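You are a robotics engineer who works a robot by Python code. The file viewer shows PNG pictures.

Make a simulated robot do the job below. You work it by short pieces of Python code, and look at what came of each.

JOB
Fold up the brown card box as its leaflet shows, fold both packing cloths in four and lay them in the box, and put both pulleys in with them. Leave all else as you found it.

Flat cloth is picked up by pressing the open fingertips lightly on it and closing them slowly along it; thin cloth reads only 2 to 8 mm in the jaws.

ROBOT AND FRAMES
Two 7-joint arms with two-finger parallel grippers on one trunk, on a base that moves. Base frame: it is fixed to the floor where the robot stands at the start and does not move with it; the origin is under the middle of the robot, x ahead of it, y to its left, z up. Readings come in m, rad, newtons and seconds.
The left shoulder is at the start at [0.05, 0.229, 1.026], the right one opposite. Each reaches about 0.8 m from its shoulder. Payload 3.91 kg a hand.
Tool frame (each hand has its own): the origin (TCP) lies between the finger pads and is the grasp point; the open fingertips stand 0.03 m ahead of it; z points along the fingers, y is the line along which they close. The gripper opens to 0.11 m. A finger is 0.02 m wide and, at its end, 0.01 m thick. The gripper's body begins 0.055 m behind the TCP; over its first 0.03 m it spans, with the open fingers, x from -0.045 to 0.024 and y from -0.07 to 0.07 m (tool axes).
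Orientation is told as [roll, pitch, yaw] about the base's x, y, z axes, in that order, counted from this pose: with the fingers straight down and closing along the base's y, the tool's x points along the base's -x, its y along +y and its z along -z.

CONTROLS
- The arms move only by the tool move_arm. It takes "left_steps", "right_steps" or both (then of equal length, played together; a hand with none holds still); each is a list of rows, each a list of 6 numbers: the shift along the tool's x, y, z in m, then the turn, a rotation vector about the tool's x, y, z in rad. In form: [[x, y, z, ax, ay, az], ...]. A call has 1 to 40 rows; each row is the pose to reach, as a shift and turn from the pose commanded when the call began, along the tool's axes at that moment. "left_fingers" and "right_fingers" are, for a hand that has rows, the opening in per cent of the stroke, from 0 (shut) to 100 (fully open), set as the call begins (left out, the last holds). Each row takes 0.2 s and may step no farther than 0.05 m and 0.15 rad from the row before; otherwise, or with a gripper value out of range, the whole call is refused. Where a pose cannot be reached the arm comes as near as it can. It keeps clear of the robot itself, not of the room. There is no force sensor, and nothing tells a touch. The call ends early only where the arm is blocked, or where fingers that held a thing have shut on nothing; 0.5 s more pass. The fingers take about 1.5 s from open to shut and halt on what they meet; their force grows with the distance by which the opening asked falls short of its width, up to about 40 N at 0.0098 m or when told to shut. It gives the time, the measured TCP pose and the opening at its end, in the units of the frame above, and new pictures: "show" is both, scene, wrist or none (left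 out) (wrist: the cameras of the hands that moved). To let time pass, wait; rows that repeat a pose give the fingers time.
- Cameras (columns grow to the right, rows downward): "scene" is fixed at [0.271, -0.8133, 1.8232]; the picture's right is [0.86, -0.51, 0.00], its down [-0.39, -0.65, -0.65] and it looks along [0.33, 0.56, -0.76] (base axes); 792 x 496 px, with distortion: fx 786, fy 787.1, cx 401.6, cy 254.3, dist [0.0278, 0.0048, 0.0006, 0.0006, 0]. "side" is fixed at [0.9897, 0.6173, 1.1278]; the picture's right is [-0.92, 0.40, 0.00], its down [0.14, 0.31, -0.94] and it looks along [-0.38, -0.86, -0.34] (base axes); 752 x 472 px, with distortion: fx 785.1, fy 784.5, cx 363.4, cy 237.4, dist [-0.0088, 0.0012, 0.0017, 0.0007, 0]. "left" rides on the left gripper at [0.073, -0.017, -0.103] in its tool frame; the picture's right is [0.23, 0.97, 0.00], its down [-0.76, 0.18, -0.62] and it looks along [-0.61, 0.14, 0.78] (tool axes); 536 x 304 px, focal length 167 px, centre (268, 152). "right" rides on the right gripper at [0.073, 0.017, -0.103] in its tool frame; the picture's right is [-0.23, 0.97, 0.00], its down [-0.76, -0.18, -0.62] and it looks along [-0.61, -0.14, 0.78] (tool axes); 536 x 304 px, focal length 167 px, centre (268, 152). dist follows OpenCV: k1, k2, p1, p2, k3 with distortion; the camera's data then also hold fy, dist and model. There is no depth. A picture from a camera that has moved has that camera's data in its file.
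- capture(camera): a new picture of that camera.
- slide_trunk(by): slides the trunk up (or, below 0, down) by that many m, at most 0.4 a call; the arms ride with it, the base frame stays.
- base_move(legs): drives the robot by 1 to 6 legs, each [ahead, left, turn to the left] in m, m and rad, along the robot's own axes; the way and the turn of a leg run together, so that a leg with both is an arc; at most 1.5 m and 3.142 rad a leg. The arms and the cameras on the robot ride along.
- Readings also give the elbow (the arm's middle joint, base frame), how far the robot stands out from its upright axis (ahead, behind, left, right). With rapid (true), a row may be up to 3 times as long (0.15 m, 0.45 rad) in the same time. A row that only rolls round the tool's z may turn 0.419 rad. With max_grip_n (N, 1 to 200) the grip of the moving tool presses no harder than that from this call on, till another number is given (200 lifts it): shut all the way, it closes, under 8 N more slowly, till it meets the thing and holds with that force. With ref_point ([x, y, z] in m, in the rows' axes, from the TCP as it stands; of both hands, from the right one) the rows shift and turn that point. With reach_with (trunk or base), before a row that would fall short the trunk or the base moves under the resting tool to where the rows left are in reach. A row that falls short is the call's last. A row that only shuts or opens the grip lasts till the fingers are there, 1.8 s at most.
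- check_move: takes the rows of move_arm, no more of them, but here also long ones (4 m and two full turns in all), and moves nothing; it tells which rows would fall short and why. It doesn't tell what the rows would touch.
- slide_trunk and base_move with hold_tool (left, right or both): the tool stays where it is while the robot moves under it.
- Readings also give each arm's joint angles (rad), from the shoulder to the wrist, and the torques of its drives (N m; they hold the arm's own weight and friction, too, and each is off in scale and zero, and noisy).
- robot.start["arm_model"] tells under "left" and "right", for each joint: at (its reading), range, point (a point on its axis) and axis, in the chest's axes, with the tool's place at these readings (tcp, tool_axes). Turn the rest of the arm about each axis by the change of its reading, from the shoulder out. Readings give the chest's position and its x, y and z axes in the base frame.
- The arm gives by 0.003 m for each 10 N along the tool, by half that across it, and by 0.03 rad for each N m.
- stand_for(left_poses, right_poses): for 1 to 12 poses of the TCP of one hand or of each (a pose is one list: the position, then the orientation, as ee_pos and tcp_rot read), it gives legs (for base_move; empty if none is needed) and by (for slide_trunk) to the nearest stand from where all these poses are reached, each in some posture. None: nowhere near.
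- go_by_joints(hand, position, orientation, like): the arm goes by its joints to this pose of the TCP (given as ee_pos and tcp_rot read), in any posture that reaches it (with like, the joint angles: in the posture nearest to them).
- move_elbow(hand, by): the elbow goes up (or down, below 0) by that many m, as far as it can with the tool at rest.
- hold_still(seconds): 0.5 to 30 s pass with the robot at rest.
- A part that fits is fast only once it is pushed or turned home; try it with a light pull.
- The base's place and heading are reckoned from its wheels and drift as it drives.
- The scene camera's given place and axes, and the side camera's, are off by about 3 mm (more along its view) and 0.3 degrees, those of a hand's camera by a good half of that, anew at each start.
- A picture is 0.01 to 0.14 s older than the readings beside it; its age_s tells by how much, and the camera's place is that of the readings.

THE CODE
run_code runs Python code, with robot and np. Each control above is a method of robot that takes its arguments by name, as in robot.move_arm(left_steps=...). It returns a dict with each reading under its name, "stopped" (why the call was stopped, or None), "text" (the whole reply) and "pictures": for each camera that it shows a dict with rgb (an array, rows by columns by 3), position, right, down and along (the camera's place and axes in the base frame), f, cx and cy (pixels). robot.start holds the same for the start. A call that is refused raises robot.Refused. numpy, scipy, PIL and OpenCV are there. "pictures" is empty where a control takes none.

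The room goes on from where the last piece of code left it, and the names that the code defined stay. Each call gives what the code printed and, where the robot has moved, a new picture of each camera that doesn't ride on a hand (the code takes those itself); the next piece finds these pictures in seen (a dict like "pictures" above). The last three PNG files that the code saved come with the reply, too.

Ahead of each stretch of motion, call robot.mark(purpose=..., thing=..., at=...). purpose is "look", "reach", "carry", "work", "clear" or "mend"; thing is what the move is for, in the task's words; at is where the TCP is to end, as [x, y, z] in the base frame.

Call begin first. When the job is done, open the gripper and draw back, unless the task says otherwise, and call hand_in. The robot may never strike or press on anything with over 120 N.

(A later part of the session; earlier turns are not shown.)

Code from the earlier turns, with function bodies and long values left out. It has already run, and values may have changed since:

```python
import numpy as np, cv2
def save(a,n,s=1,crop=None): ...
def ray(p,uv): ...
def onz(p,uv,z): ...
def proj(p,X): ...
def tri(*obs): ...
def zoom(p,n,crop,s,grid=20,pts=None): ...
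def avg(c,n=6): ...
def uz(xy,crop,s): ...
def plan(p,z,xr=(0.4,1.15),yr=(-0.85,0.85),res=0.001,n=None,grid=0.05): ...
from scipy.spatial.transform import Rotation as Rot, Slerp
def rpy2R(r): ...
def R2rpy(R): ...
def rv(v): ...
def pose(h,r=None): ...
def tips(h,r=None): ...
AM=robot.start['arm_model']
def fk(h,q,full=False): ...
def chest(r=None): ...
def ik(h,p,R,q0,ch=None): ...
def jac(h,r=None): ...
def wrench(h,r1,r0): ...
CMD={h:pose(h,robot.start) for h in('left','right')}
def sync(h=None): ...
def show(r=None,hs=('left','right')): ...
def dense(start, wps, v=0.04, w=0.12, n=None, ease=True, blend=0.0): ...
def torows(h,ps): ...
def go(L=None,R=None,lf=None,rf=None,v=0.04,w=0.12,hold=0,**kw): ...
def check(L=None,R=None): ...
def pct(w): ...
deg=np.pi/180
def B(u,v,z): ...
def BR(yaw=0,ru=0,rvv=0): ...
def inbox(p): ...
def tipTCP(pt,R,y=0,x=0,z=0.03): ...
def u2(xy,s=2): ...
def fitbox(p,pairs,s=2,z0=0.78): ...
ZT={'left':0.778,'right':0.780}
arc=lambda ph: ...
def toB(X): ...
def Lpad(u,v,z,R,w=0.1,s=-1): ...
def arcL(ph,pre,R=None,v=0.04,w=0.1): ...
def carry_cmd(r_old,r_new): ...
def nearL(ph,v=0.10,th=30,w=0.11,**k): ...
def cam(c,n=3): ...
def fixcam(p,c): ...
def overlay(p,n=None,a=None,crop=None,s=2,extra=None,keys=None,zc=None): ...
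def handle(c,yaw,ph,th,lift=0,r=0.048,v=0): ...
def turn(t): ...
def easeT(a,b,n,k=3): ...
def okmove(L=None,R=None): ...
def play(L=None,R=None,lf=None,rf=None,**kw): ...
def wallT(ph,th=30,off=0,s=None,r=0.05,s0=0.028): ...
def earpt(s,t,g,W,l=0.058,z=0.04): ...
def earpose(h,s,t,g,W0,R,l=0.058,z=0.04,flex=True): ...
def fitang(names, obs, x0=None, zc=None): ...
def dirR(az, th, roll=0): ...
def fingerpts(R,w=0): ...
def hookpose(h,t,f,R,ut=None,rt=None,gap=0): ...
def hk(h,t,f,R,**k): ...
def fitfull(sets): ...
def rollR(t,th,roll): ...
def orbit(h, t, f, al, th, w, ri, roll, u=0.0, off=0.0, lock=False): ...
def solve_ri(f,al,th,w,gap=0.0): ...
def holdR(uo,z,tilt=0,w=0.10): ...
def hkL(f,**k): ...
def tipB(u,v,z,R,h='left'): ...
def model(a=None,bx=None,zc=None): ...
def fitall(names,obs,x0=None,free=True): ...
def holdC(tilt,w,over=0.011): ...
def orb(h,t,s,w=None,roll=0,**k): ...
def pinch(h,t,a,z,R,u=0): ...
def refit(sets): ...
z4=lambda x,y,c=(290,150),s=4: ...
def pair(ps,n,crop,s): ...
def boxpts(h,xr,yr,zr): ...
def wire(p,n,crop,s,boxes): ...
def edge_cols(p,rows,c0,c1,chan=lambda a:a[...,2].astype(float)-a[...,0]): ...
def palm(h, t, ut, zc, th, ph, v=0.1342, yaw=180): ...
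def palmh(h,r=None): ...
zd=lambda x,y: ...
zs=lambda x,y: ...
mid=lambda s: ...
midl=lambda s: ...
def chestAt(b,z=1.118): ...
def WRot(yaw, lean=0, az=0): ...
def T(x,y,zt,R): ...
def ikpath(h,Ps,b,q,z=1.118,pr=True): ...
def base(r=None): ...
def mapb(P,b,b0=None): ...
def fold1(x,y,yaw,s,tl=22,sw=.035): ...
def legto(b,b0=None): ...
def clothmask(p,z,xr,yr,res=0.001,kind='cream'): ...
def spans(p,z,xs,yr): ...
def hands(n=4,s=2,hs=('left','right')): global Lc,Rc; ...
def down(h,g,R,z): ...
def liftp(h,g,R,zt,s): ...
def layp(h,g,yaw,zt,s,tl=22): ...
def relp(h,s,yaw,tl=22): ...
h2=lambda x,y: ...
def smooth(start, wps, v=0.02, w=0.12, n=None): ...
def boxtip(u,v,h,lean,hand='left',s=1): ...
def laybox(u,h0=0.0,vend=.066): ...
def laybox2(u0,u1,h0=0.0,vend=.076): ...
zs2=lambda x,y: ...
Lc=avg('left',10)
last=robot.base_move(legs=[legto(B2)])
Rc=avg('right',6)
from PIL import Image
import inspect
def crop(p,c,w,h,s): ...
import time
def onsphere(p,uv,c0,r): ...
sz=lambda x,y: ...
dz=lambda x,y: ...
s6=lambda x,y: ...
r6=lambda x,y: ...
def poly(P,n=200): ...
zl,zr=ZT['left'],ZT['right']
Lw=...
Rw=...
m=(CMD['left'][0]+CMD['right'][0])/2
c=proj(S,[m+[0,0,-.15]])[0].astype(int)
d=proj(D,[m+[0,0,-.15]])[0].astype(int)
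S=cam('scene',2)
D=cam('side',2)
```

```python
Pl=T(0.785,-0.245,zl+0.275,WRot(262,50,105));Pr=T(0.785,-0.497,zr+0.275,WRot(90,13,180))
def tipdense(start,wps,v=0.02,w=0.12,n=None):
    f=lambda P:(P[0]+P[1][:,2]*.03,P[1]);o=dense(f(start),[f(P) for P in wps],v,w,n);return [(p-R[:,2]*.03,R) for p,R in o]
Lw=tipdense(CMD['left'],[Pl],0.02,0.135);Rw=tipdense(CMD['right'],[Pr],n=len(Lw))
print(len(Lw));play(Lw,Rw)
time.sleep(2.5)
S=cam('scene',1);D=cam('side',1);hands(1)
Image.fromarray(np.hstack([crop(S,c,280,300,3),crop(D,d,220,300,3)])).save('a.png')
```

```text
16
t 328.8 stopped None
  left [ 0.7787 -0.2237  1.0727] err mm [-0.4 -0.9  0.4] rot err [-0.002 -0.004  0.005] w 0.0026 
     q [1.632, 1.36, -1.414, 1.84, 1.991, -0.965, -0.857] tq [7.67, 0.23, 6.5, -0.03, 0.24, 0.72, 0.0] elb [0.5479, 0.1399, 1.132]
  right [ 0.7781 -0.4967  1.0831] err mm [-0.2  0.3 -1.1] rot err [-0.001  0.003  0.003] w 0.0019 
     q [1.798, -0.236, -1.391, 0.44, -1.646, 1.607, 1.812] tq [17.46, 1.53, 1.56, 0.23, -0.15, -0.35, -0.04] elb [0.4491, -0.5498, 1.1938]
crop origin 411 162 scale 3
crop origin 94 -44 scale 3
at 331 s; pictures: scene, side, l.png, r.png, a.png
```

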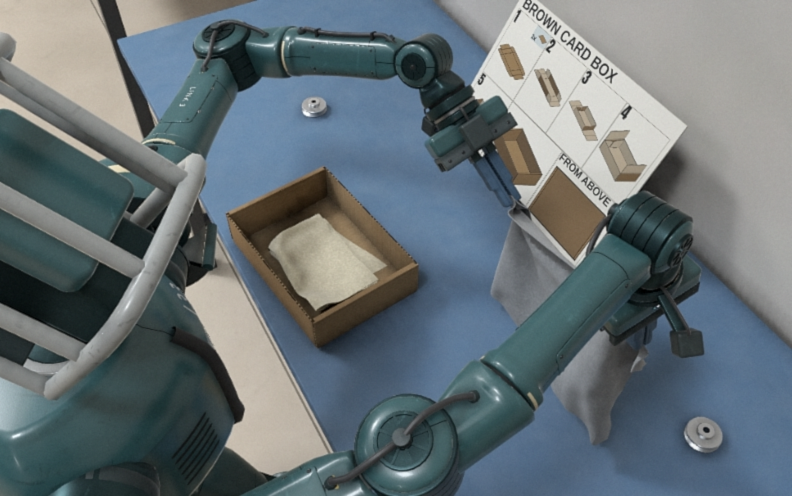

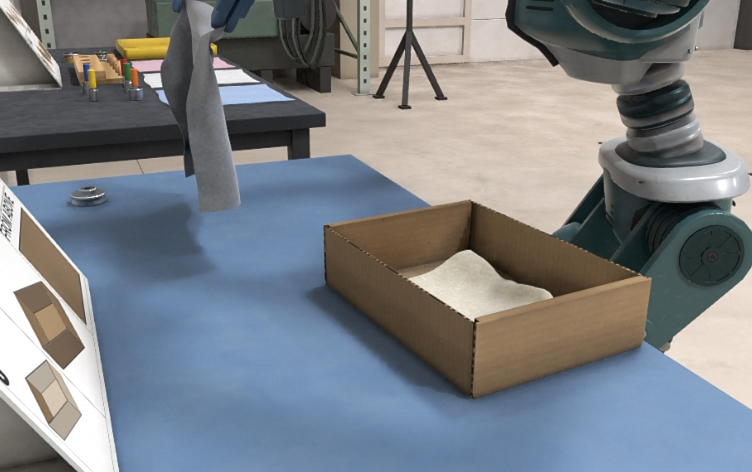

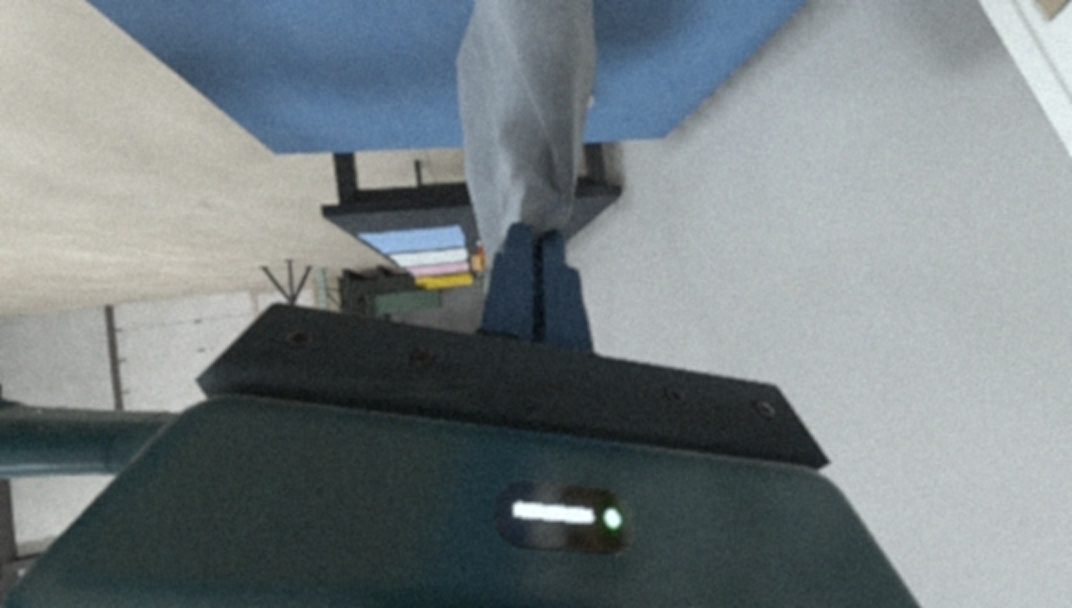

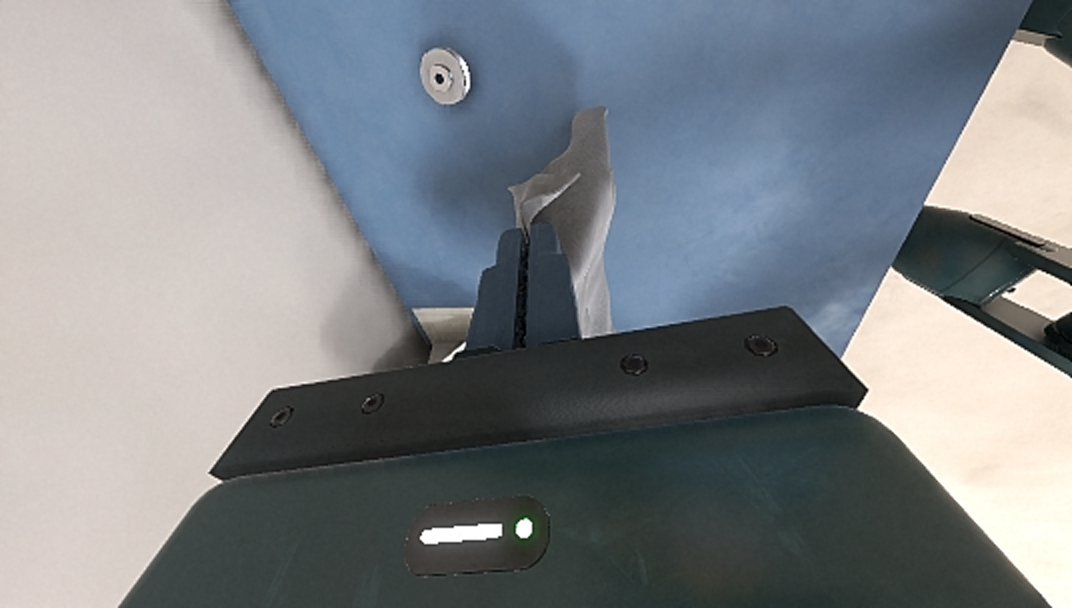

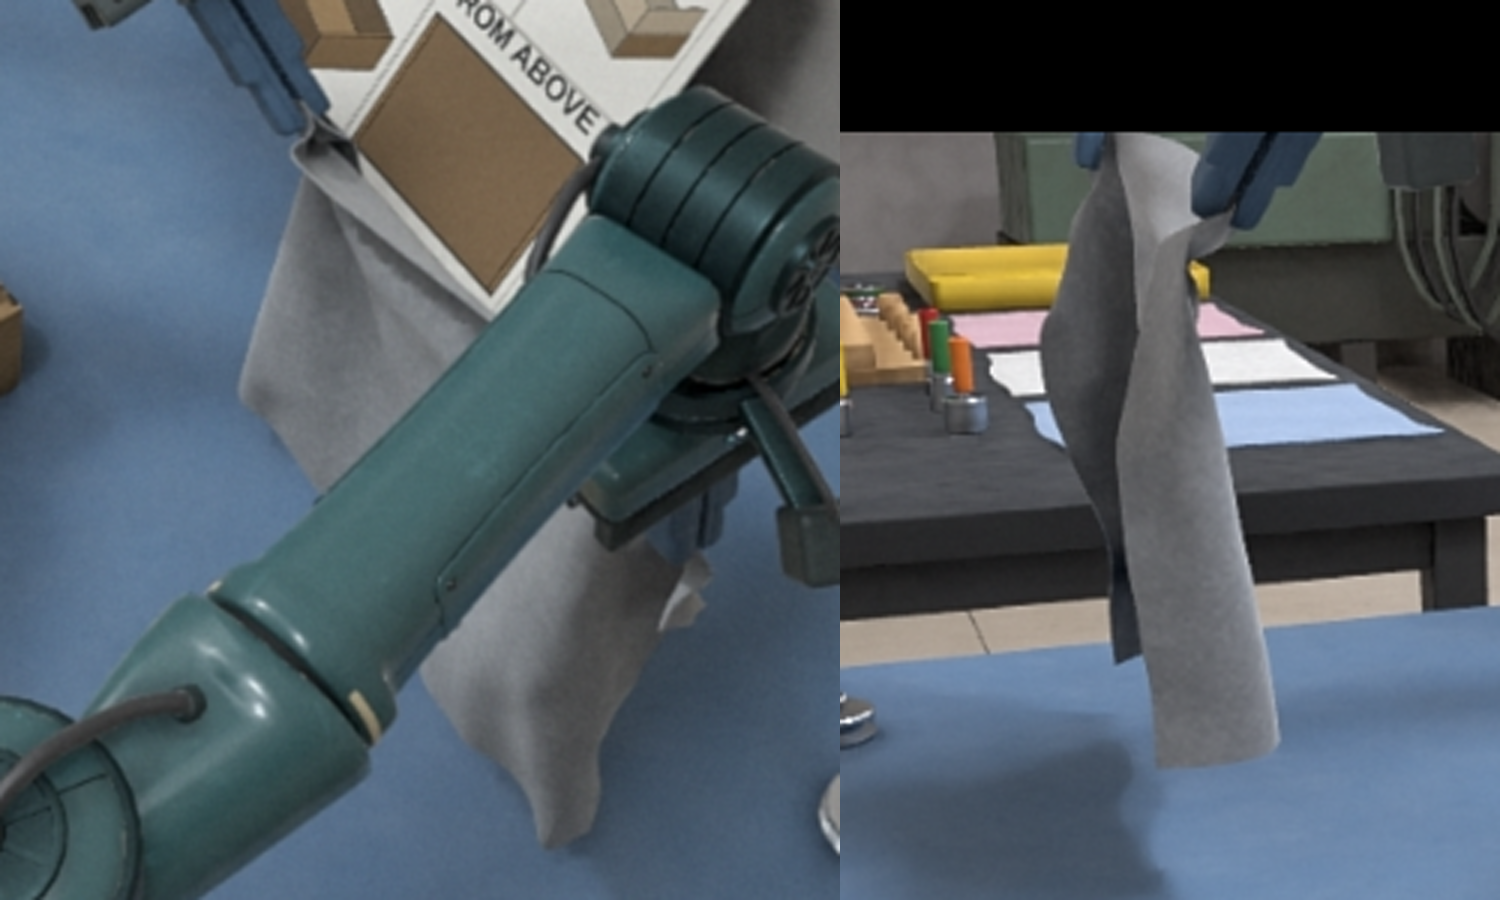

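```python
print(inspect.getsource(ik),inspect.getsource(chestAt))
def marg(h,P,b,q,z=1.118):
    rg=np.array(AM[h]['range']);q,e1,e2=ik(h,P[0],P[1],q,chestAt(b,z));m=np.minimum(q-rg[:,0],rg[:,1]-q)
    return (-1 if e1>.002 or e2>.01 else m.min()),m.argmin()+1,q
b0=base();qL=np.array(last['left_joint angles']);qR=np.array(last['right_joint angles'])
print('left end of lay')
for x in(.52,.55,.58):
    print(x,[ (l,az,round(marg('left',T(x,-.245,.795,WRot(262,l,az)),b0,qL)[0],2)) for l,az in[(0,0),(20,90),(20,135),(15,180),(15,45),(15,0)]])
print('right, yaw180')
for x in(.55,.58,.61):
    print(x,[(y,round(marg('right',T(x,y,.79,WRot(180,20,90)),b0,qR)[0],2),round(marg('right',T(x,y,.79,WRot(180)),b0,qR)[0],2)) for y in(-.33,-.28,-.24,-.2)])
print('left, yaw180')
for x in(.72,.75,.78):
    print(x,[(y,round(marg('left',T(x,y,.78,WRot(180)),b0,qL)[0],2)) for y in(-.5,-.54,-.57,-.6)])
```

```text
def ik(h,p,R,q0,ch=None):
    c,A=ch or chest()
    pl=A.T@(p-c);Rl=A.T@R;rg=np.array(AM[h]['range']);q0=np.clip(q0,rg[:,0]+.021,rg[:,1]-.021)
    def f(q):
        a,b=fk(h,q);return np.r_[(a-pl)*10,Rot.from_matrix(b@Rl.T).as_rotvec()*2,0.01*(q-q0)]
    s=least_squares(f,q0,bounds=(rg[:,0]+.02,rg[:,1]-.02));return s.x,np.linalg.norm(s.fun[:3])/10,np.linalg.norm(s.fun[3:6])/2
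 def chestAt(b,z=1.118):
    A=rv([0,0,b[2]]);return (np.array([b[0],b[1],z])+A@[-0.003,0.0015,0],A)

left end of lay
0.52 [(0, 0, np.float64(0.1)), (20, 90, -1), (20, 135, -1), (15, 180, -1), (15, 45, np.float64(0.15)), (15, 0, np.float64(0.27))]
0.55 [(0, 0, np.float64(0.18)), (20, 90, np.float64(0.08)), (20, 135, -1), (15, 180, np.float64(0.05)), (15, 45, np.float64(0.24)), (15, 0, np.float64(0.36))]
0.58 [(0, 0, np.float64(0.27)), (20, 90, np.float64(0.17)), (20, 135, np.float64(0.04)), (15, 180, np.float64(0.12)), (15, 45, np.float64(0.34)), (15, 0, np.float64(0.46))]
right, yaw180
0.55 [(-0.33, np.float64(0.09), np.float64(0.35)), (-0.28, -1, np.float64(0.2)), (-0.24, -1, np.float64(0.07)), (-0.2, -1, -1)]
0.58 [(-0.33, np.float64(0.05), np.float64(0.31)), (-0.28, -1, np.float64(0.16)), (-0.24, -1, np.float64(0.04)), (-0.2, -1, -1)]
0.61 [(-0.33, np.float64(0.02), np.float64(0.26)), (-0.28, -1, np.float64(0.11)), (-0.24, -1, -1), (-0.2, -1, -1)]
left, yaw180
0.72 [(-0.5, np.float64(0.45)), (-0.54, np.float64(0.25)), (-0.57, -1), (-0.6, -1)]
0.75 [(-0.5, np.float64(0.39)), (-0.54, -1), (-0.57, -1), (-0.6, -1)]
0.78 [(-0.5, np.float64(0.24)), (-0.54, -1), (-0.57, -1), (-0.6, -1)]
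at 331 s; pictures: none, as the robot has not moved
```

```python
def tab(h,Ps,b,q):
    o=[]
    for P_ in Ps:
        m,j,q=marg(h,P_,b,q);o.append('%.2f/j%d'%(m,j))
    return ' '.join(o),q
qR0=np.array([1.517,0.946,-1.445,1.934,-1.571,1.655,0.897]);qL0=np.array([1.855,0.588,-1.475,1.759,1.857,-1.772,-1.056])
for b in[(.24,-.37,0),(.24,-.40,0),(.23,-.37,-8),(.24,-.35,-8),(.22,-.35,-12)]:
    b=np.array([b[0],b[1],b[2]*deg]);print(b.round(2))
    for h,x,q in(('left',.75,qL0),('right',.58,qR0)):
        t,q=tab(h,[T(x,-.54,.78,WRot(180)),T(x,-.42,.94,WRot(180)),T(x,-.225,.79,WRot(180,16,90))],b,q)
        yw,y=(270,-.245) if h=='left' else (90,-.365)
        t2,q=tab(h,[T(.665,y,.78,WRot((180+yw)/2)),T(.665,y,.78,WRot(yw)),T(.665,y,.99,WRot(yw))],b,q);print('  ',h,t,'|',t2)
print('box')
for b in[(.24,-.10,5),(.22,-.10,-5),(.22,-.05,-10),(.2,-.10,0)]:
    b=np.array([b[0],b[1],b[2]*deg]);print(b.round(2))
    for h,y,yw,q in(('left',.06,275,qL0),('right',-.06,95,np.array([1.417,0.058,-1.569,1.299,-1.716,1.531,2.374]))):
        print('  ',h,tab(h,[T(.67,y,.99,WRot(yw)),T(.67,y,.91,WRot(yw)),T(.55,y,.81,WRot(yw,12,185))],b,q)[0])
```

```text
[ 0.24 -0.37  0.  ]
   left -1.00/j2 0.31/j6 0.62/j7 | 0.48/j6 0.43/j6 0.07/j6
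   right 0.35/j4 0.29/j6 0.02/j2 | 0.34/j6 0.20/j7 0.02/j6
[ 0.24 -0.4   0.  ]
   left -1.00/j2 0.30/j6 0.56/j7 | 0.49/j6 0.45/j6 0.07/j6
   right 0.37/j4 0.27/j6 -1.00/j2 | 0.35/j6 0.19/j7 0.02/j6
[ 0.23 -0.37 -0.14]
   left 0.06/j2 0.43/j6 0.66/j7 | 0.61/j4 0.61/j4 0.26/j6
   right 0.50/j4 0.28/j6 -1.00/j2 | 0.35/j6 0.28/j6 0.02/j6
[ 0.24 -0.35 -0.14]
   left -1.00/j2 0.31/j6 0.74/j7 | 0.52/j6 0.48/j6 0.11/j6
   right 0.45/j4 0.29/j6 -1.00/j2 | 0.32/j6 0.24/j6 0.02/j6
[ 0.22 -0.35 -0.21]
   left 0.05/j2 0.43/j6 0.71/j7 | 0.61/j4 0.61/j4 0.26/j6
   right 0.55/j6 0.29/j6 -1.00/j2 | 0.36/j6 0.29/j6 0.02/j6
box
[ 0.24 -0.1   0.09]
   left 0.35/j6 0.48/j6 0.14/j4
   right 0.07/j7 0.06/j7 -1.00/j6
[ 0.22 -0.1  -0.09]
   left 0.32/j6 0.47/j6 0.07/j4
   right 0.24/j6 0.27/j7 0.02/j7
[ 0.22 -0.05 -0.17]
   left 0.33/j6 0.48/j6 0.07/j4
   right 0.24/j6 0.35/j7 0.02/j7
[ 0.2 -0.1  0. ]
   left 0.33/j6 0.47/j6 0.21/j4
   right 0.24/j6 0.27/j7 0.02/j7
at 331 s; pictures: none, as the robot has not moved
```

```python
path=[(.83,.268,50,105,26),(.812,.228,48,105,24),(.755,.158,40,100,22),(.675,.085,28,90,22),(.60,.036,17,70,22),(.553,.016,13,55,22)]
Lw=[T(x,-.245,zl+h,WRot(262,l,az)) for x,h,l,az,lr in path];Rw=[T(x,-.498,zr+h,WRot(90,lr,180)) for x,h,l,az,lr in path]
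L1_=tipdense(CMD['left'],Lw[:1],n=5);R1_=tipdense(CMD['right'],Rw[:1],n=5)
L2_=tipdense(Lw[0],Lw[1:],0.02,1,n=24);R2_=tipdense(Rw[0],Rw[1:],0.02,1,n=24)
print(okmove(L1_+L2_,R1_+R2_))
robot.mark(purpose='mend',thing='grey packing cloth',at=[float(x) for x in R2_[-1][0]])
play(L1_+L2_,R1_+R2_)
S=cam('scene',2);hands(2)
plan(S,0.782,(0.45,0.95),(-0.68,-0.10),0.0006,'a.png')
```

```text
(True, 'every row is in reach')
t 336.9 stopped None
  left [ 0.5565 -0.2404  0.824 ] err mm [-0.4 -0.9  0.8] rot err [ 0.003  0.    -0.   ] w 0.0026 
     q [1.412, 1.107, -1.848, 2.306, 1.346, -1.117, -0.059] tq [7.51, 0.75, 4.23, 1.99, 0.3, -0.32, 0.0] elb [0.5979, 0.0831, 1.092]
  right [ 0.5409 -0.4994  0.8234] err mm [-0.9 -1.4 -0.4] rot err [-0.    -0.    -0.002] w 0.0019 
     q [1.323, 0.565, -1.738, 2.082, -2.267, 1.264, 2.775] tq [12.65, 0.13, 3.88, 1.21, -0.26, 0.16, -0.1] elb [0.3238, -0.757, 1.052]
at 337 s; pictures: scene, side, l.png, r.png, a.png
```

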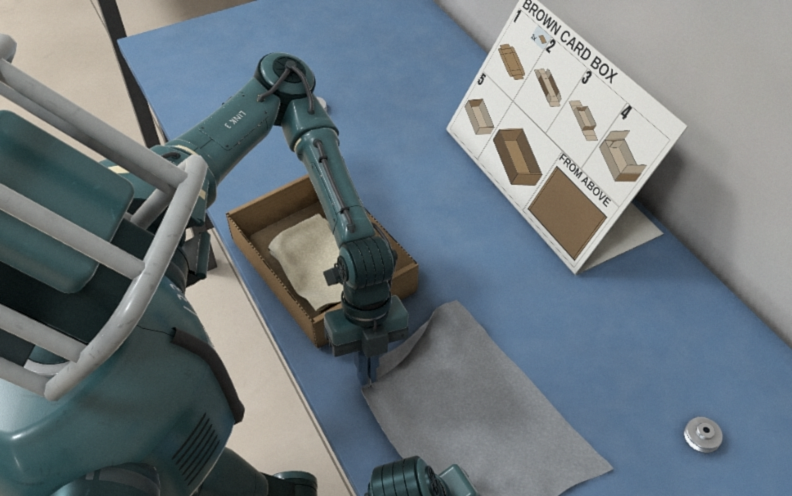

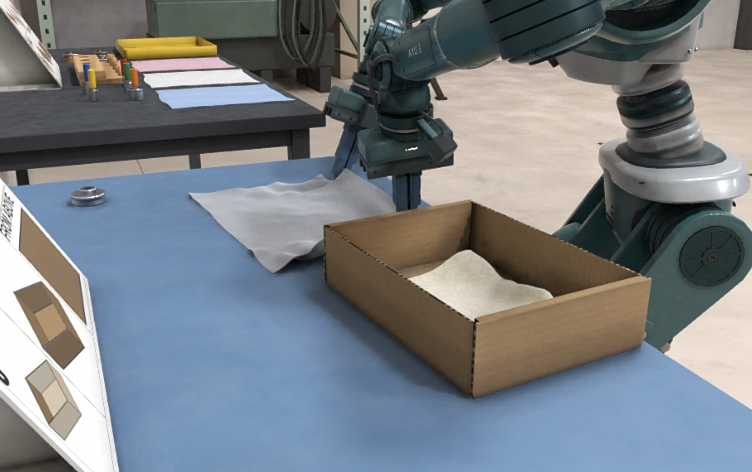

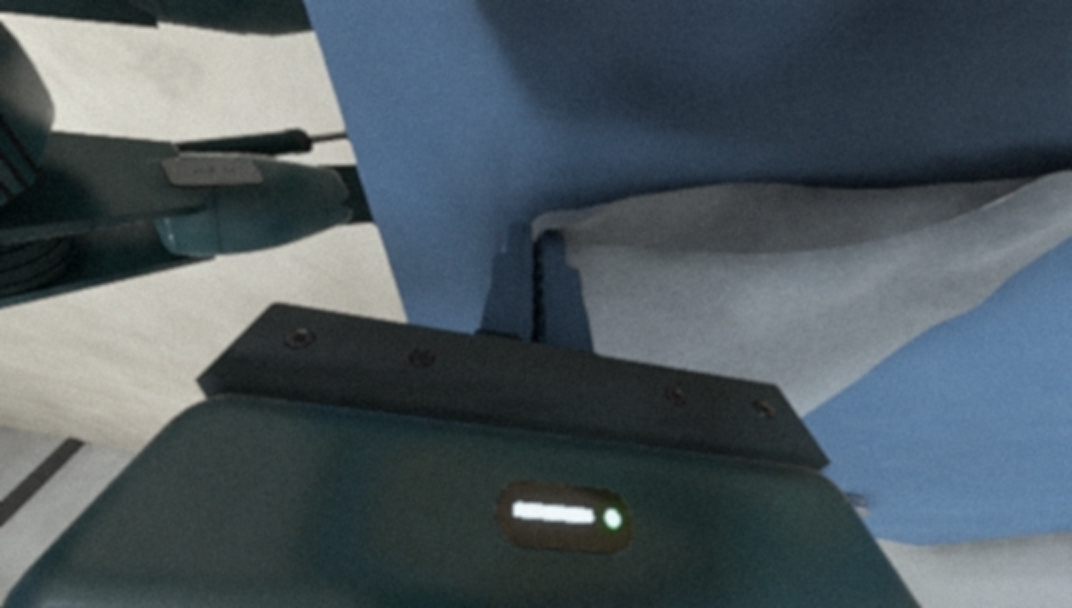

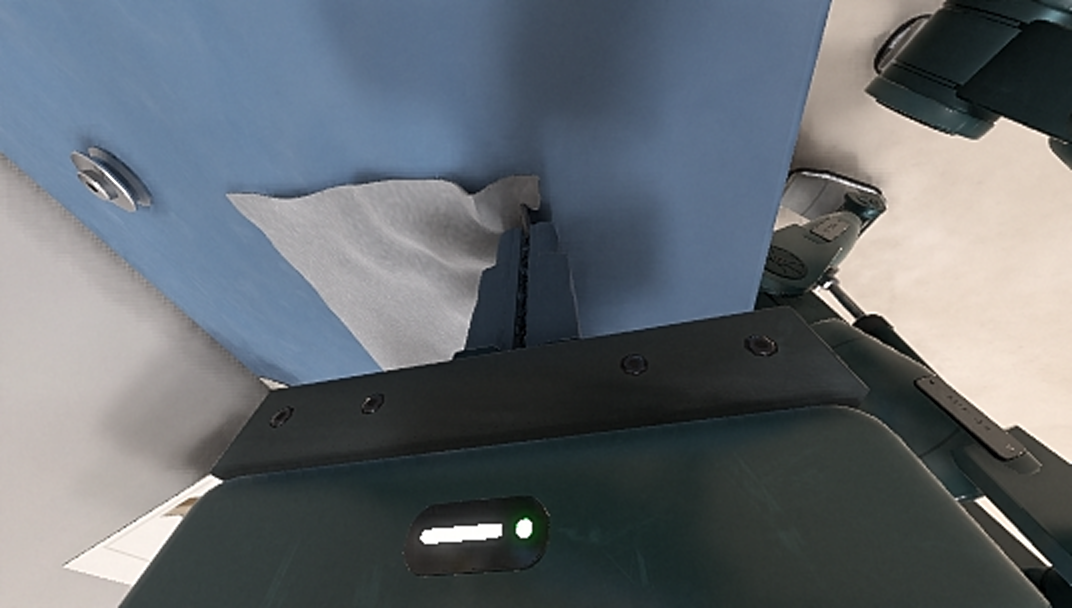

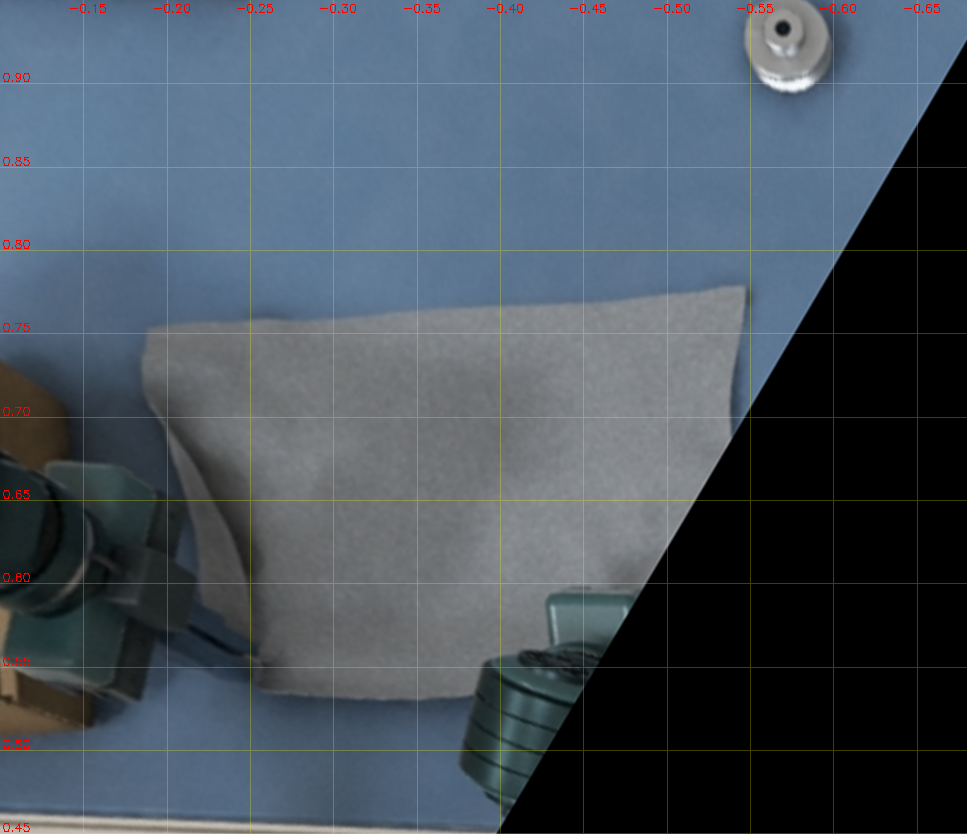

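```python
pl,Rl=CMD['left'];pr,Rr=CMD['right']
Lw=[(pl,Rl)]*2+smooth((pl,Rl),[(pl+[-.003,.006,.008],Rl),(pl+[0,.014,.04],Rl),(np.array([0.64,-0.25,0.925]),WRot(225,5,60)),(np.array([0.735,-0.352,0.91]),WRot(184))],0.025,0.125,n=16)
Rw=[(pr,Rr)]*2+smooth((pr,Rr),[(pr+[-.01,0,.006],Rr),(pr+[-.017,0,.035],Rr),(np.array([0.53,-0.46,0.905]),WRot(135,8,180)),(np.array([0.553,-0.366,0.91]),WRot(184))],0.025,0.135,n=16)
def chk(rows,start):
    P_=[start]+rows;return max(np.linalg.norm(a[0]-b[0]) for a,b in zip(P_,P_[1:])),max(np.linalg.norm(Rot.from_matrix(a[1]@b[1].T).as_rotvec()) for a,b in zip(P_,P_[1:]))
print(chk(Lw,CMD['left']),chk(Rw,CMD['right']),okmove(Lw,Rw))
robot.mark(purpose='reach',thing='grey packing cloth',at=[0.735,-0.352,0.81])
play(Lw,Rw,pct(0.034),pct(0.034))
S=cam('scene',3);hands(3)
Image.fromarray(np.hstack([plan(p,0.782,(0.47,0.83),(-0.60,-0.13),0.0008) for p in(Lc,Rc)])).save('a.png')
```

```text
(np.float64(0.02325099036168818), np.float64(0.11628226714757987)) (np.float64(0.01933684277595905), np.float64(0.13598347897897908)) (True, 'every row is in reach')
t 341.4 stopped None
  left [ 0.7351 -0.352   0.9099] err mm [ 0.1 -0.  -0.1] rot err [0.002 0.    0.004] w 0.0337 
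     q [1.614, 0.6, -1.709, 1.527, 1.611, -1.461, -1.707] tq [13.84, 0.42, 6.16, 0.21, 0.0, 0.04, 0.01] elb [0.6539, -0.065, 1.1332]
  right [ 0.5516 -0.3667  0.9094] err mm [-1.4 -0.7 -0.6] rot err [-0.005  0.002  0.002] w 0.034 
     q [1.583, 0.058, -1.66, 1.723, -1.573, 1.487, 1.154] tq [13.94, 0.07, 4.2, 0.29, -0.05, -0.15, 0.03] elb [0.431, -0.6401, 1.1258]
at 341 s; pictures: scene, side, l.png, r.png, a.png
```

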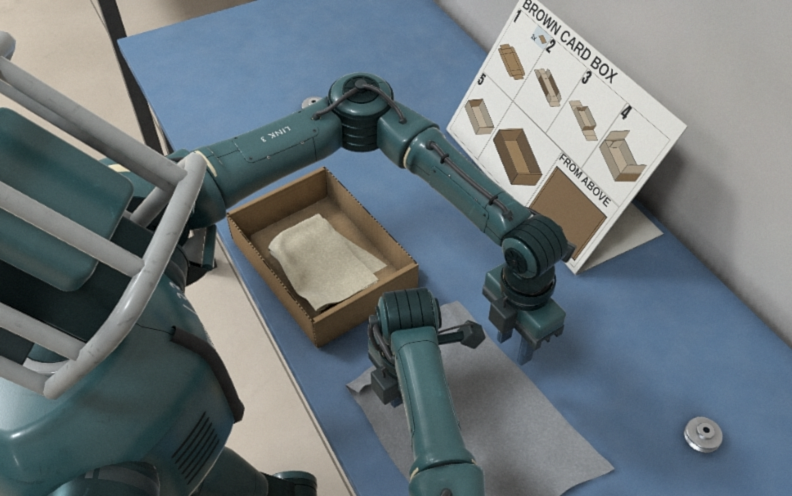

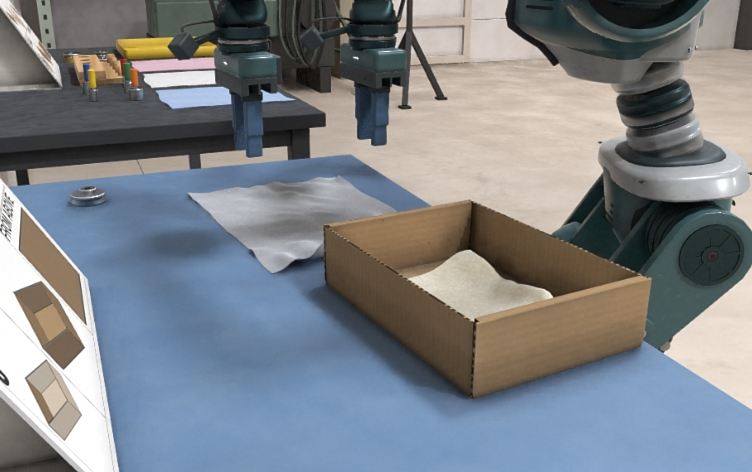

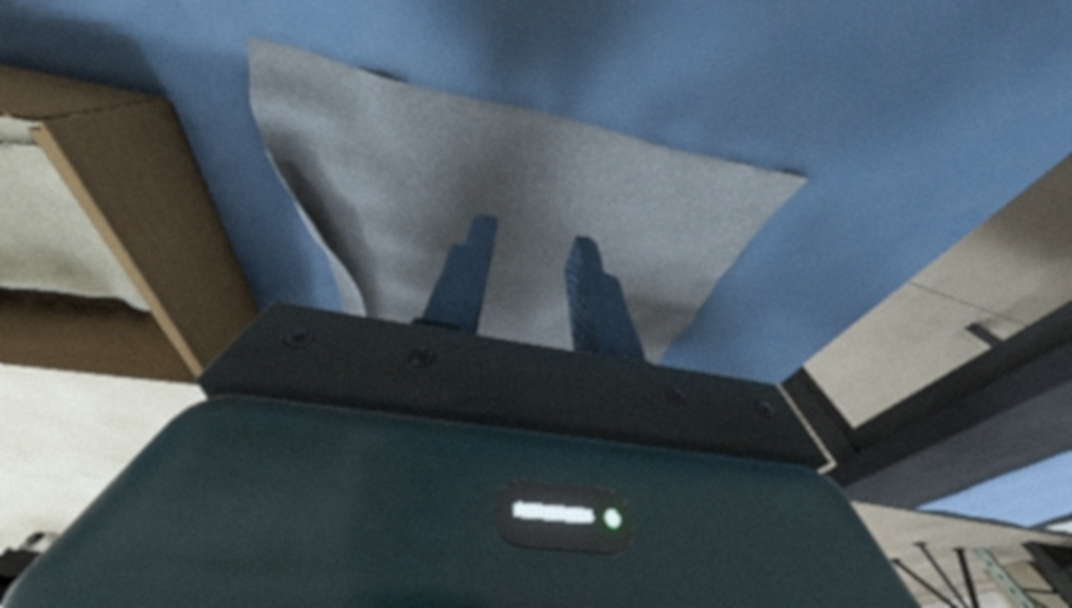

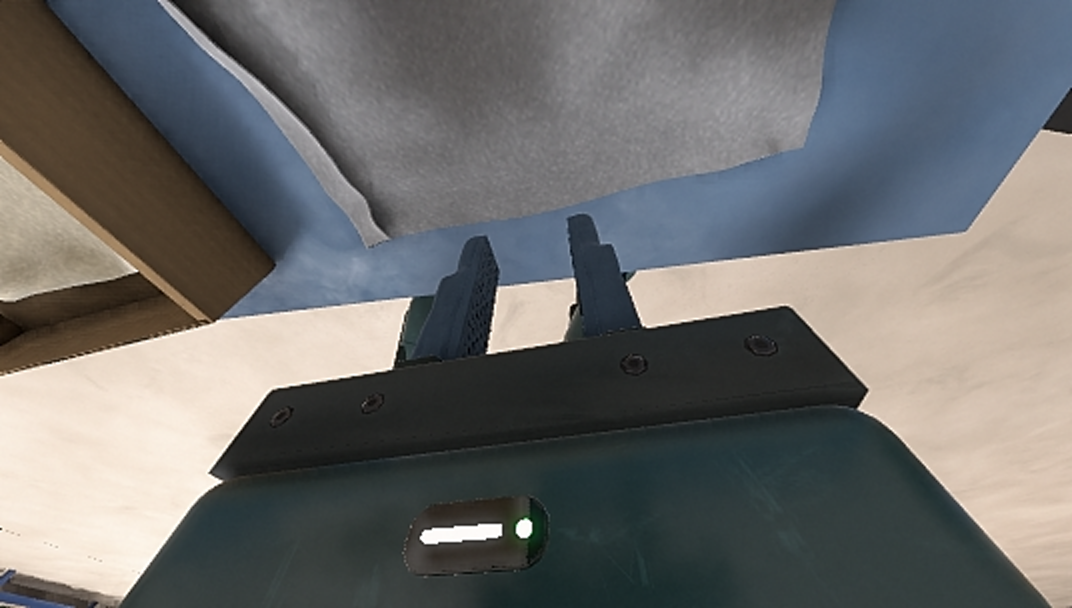

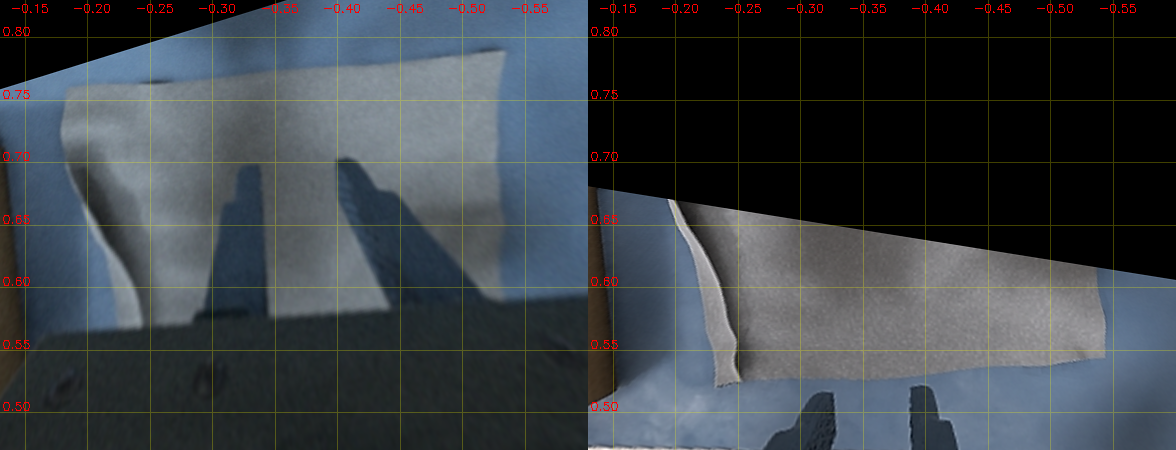

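```python
c2=onz(Lc,h2(250,38),.780);c3=onz(Lc,h2(807,177),.780);c4=onz(Rc,h2(804,147),.783);print(c2,c3,np.linalg.norm(c2-c3),c4,[onz(Rc,h2(*u),.783).round(3) for u in[(600,199),(560,208),(520,216)]])
mf=(c2+c3)/2
gL=mf[:2]+np.array([-0.032,-0.0015]);gR=np.array([0.562,c4[1]+0.176]);print(gL,gR)
Rg=WRot(182);r0=last
Lw=down('left',gL,Rg,0.8068);Rw=down('right',gR,Rg,0.8095)
play(Lw,Rw,pct(0.05),pct(0.05))
print(wrench('left',last,r0)[0],wrench('right',last,r0)[0])
```

```text
[ 0.75958959 -0.18325525  0.78      ] [ 0.79052138 -0.53368566  0.78      ] 0.35179290234942895 [ 0.54468294 -0.5429993   0.783     ] [array([ 0.531, -0.412,  0.783]), array([ 0.529, -0.383,  0.783]), array([ 0.528, -0.354,  0.783])]
[ 0.74305549 -0.35997045] [ 0.562     -0.3669993]
t 343.3 stopped None
  left [ 0.743  -0.3599  0.8088] err mm [-0.1  0.1  2. ] rot err [ 0.003 -0.003  0.002] w 0.0496 
     q [1.45, 0.525, -1.785, 1.388, 1.513, -1.285, -1.784] tq [12.5, 0.23, 4.75, 0.3, 0.03, 0.03, 0.04] elb [0.6529, -0.0871, 1.0851]
  right [ 0.5608 -0.3678  0.8118] err mm [-1.2 -0.8  2.3] rot err [-0.002  0.002  0.002] w 0.05 
     q [1.424, 0.024, -1.803, 1.606, -1.728, 1.346, 1.14] tq [10.63, -0.68, 2.86, 0.78, -0.18, -0.42, -0.08] elb [0.432, -0.6289, 1.0721]
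[-0.3  0.1 -3.2] [-0.5  2.9 -7.6]
at 343 s; pictures: scene, side
```

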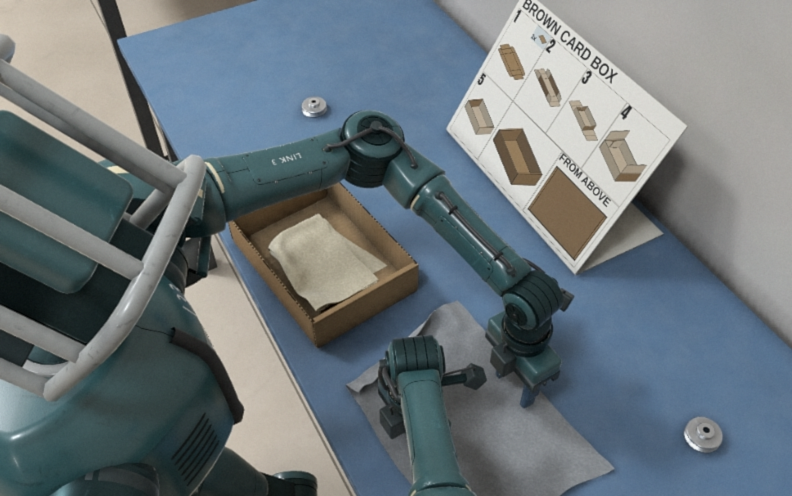

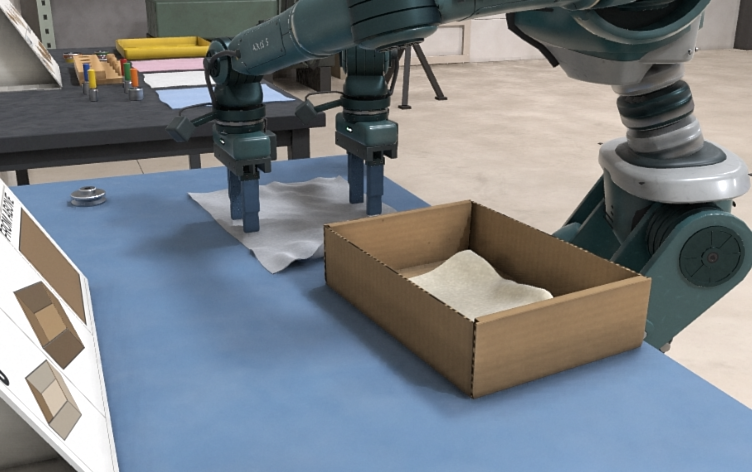

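```python
robot.mark(purpose='work',thing='grey packing cloth',at=[0.743,-0.36,0.807])
play([CMD['left']]*12,[CMD['right']]*12,0,0,max_grip_n=7.5)
hands(2)
```

```text
t 349.0 stopped None
  left [ 0.7431 -0.3597  0.8089] err mm [0.  0.3 2.1] rot err [ 0.    -0.003  0.002] w 0.0022 
     q [1.449, 0.527, -1.782, 1.391, 1.51, -1.286, -1.782] tq [12.17, 0.34, 4.59, 0.62, 0.15, -0.03, -0.01] elb [0.6529, -0.0859, 1.0842]
  right [ 0.5609 -0.3673  0.8118] err mm [-1.1 -0.3  2.3] rot err [-0.004 -0.002  0.002] w 0.0026 
     q [1.424, 0.024, -1.803, 1.611, -1.733, 1.346, 1.143] tq [11.12, -0.68, 2.64, 0.47, -0.04, 0.08, -0.04] elb [0.432, -0.6289, 1.0721]
at 349 s; pictures: scene, side, l.png, r.png
```

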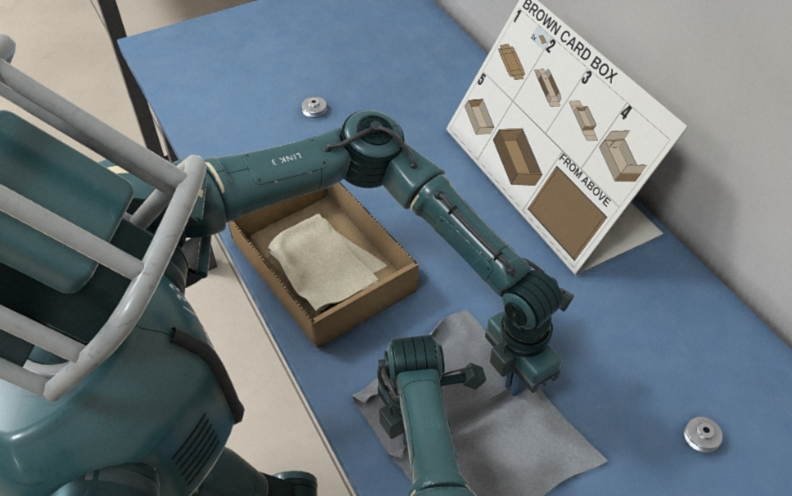

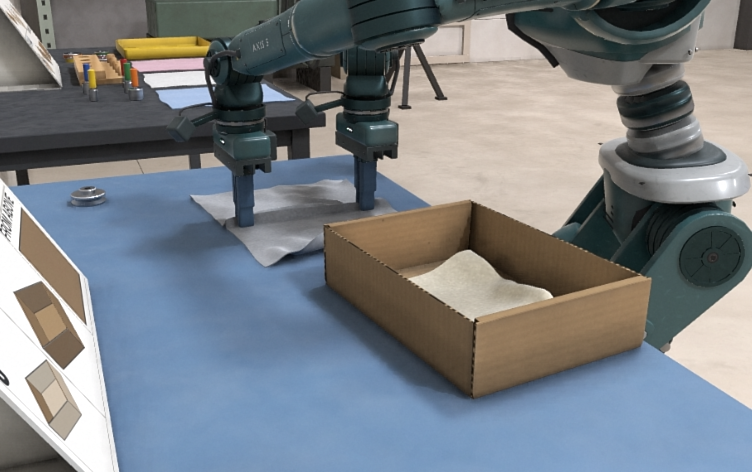

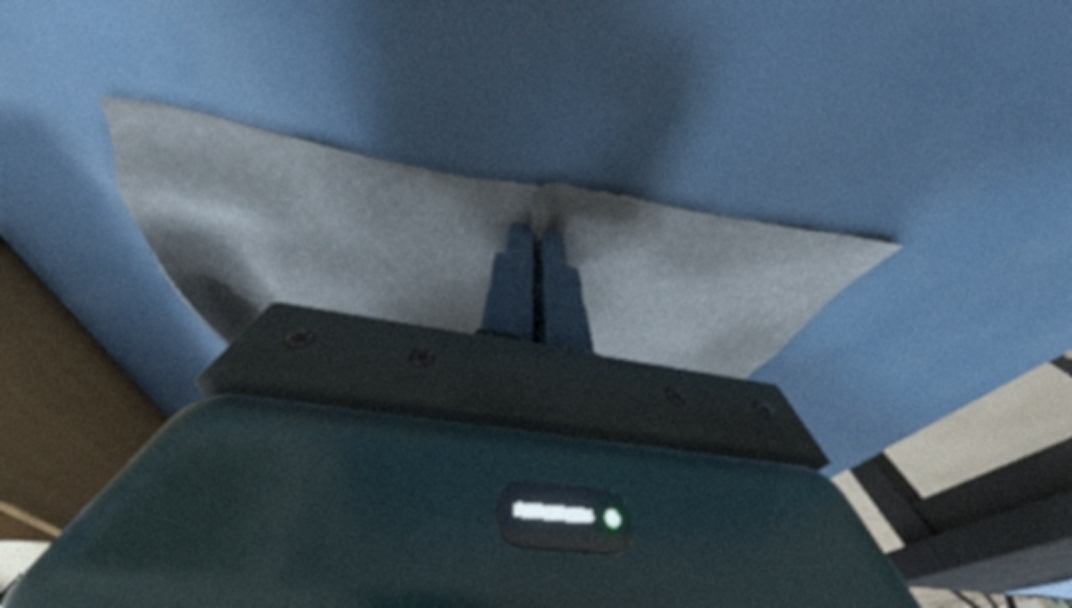

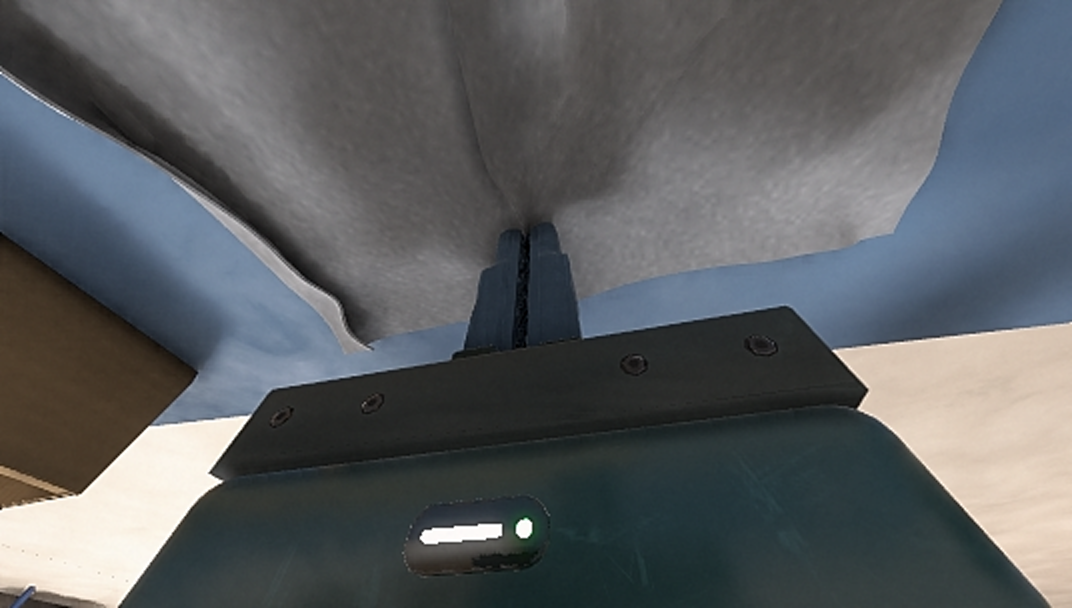

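```python
ed=np.array([-np.sin(2*deg),np.cos(2*deg)])
def lift2(h,g,zt):
    z0=CMD[h][0][2];return smooth(CMD[h],[(np.r_[g+ed*.003,z0+.03],Rg),(np.r_[g+ed*.035,z0+.115],Rg),(np.r_[g+ed*.075,zt+.03+.185],Rg)],0.02,0.1,n=13)
Lw=lift2('left',gL,zl);Rw=lift2('right',gR,zr)
robot.mark(purpose='work',thing='grey packing cloth',at=[float(x) for x in Lw[-1][0]])
play(Lw,Rw,0,0,max_grip_n=17)
time.sleep(1.5)
S=cam('scene',1);D=cam('side',1);hands(1)
zoom(D,'a.png',(180,30,460,260),5)
```

```text
t 352.1 stopped None
  left [ 0.7402 -0.2853  0.9938] err mm [-0.2 -0.3  0.8] rot err [ 0.    -0.002  0.004] w 0.0022 
     q [1.777, 0.798, -1.658, 1.651, 1.716, -1.62, -1.813] tq [12.28, -1.09, 6.15, -0.18, -0.04, -0.09, -0.03] elb [0.6381, -0.0031, 1.1659]
  right [ 0.5581 -0.2929  0.9946] err mm [-1.3 -0.9 -0.4] rot err [-0.004  0.001  0.004] w 0.0022 
     q [1.714, -0.168, -1.496, 1.532, -1.431, 1.63, 1.23] tq [12.39, 0.84, 4.11, -0.71, -0.09, -0.07, -0.06] elb [0.4501, -0.5722, 1.165]
at 354 s; pictures: scene, side, l.png, r.png, a.png
```

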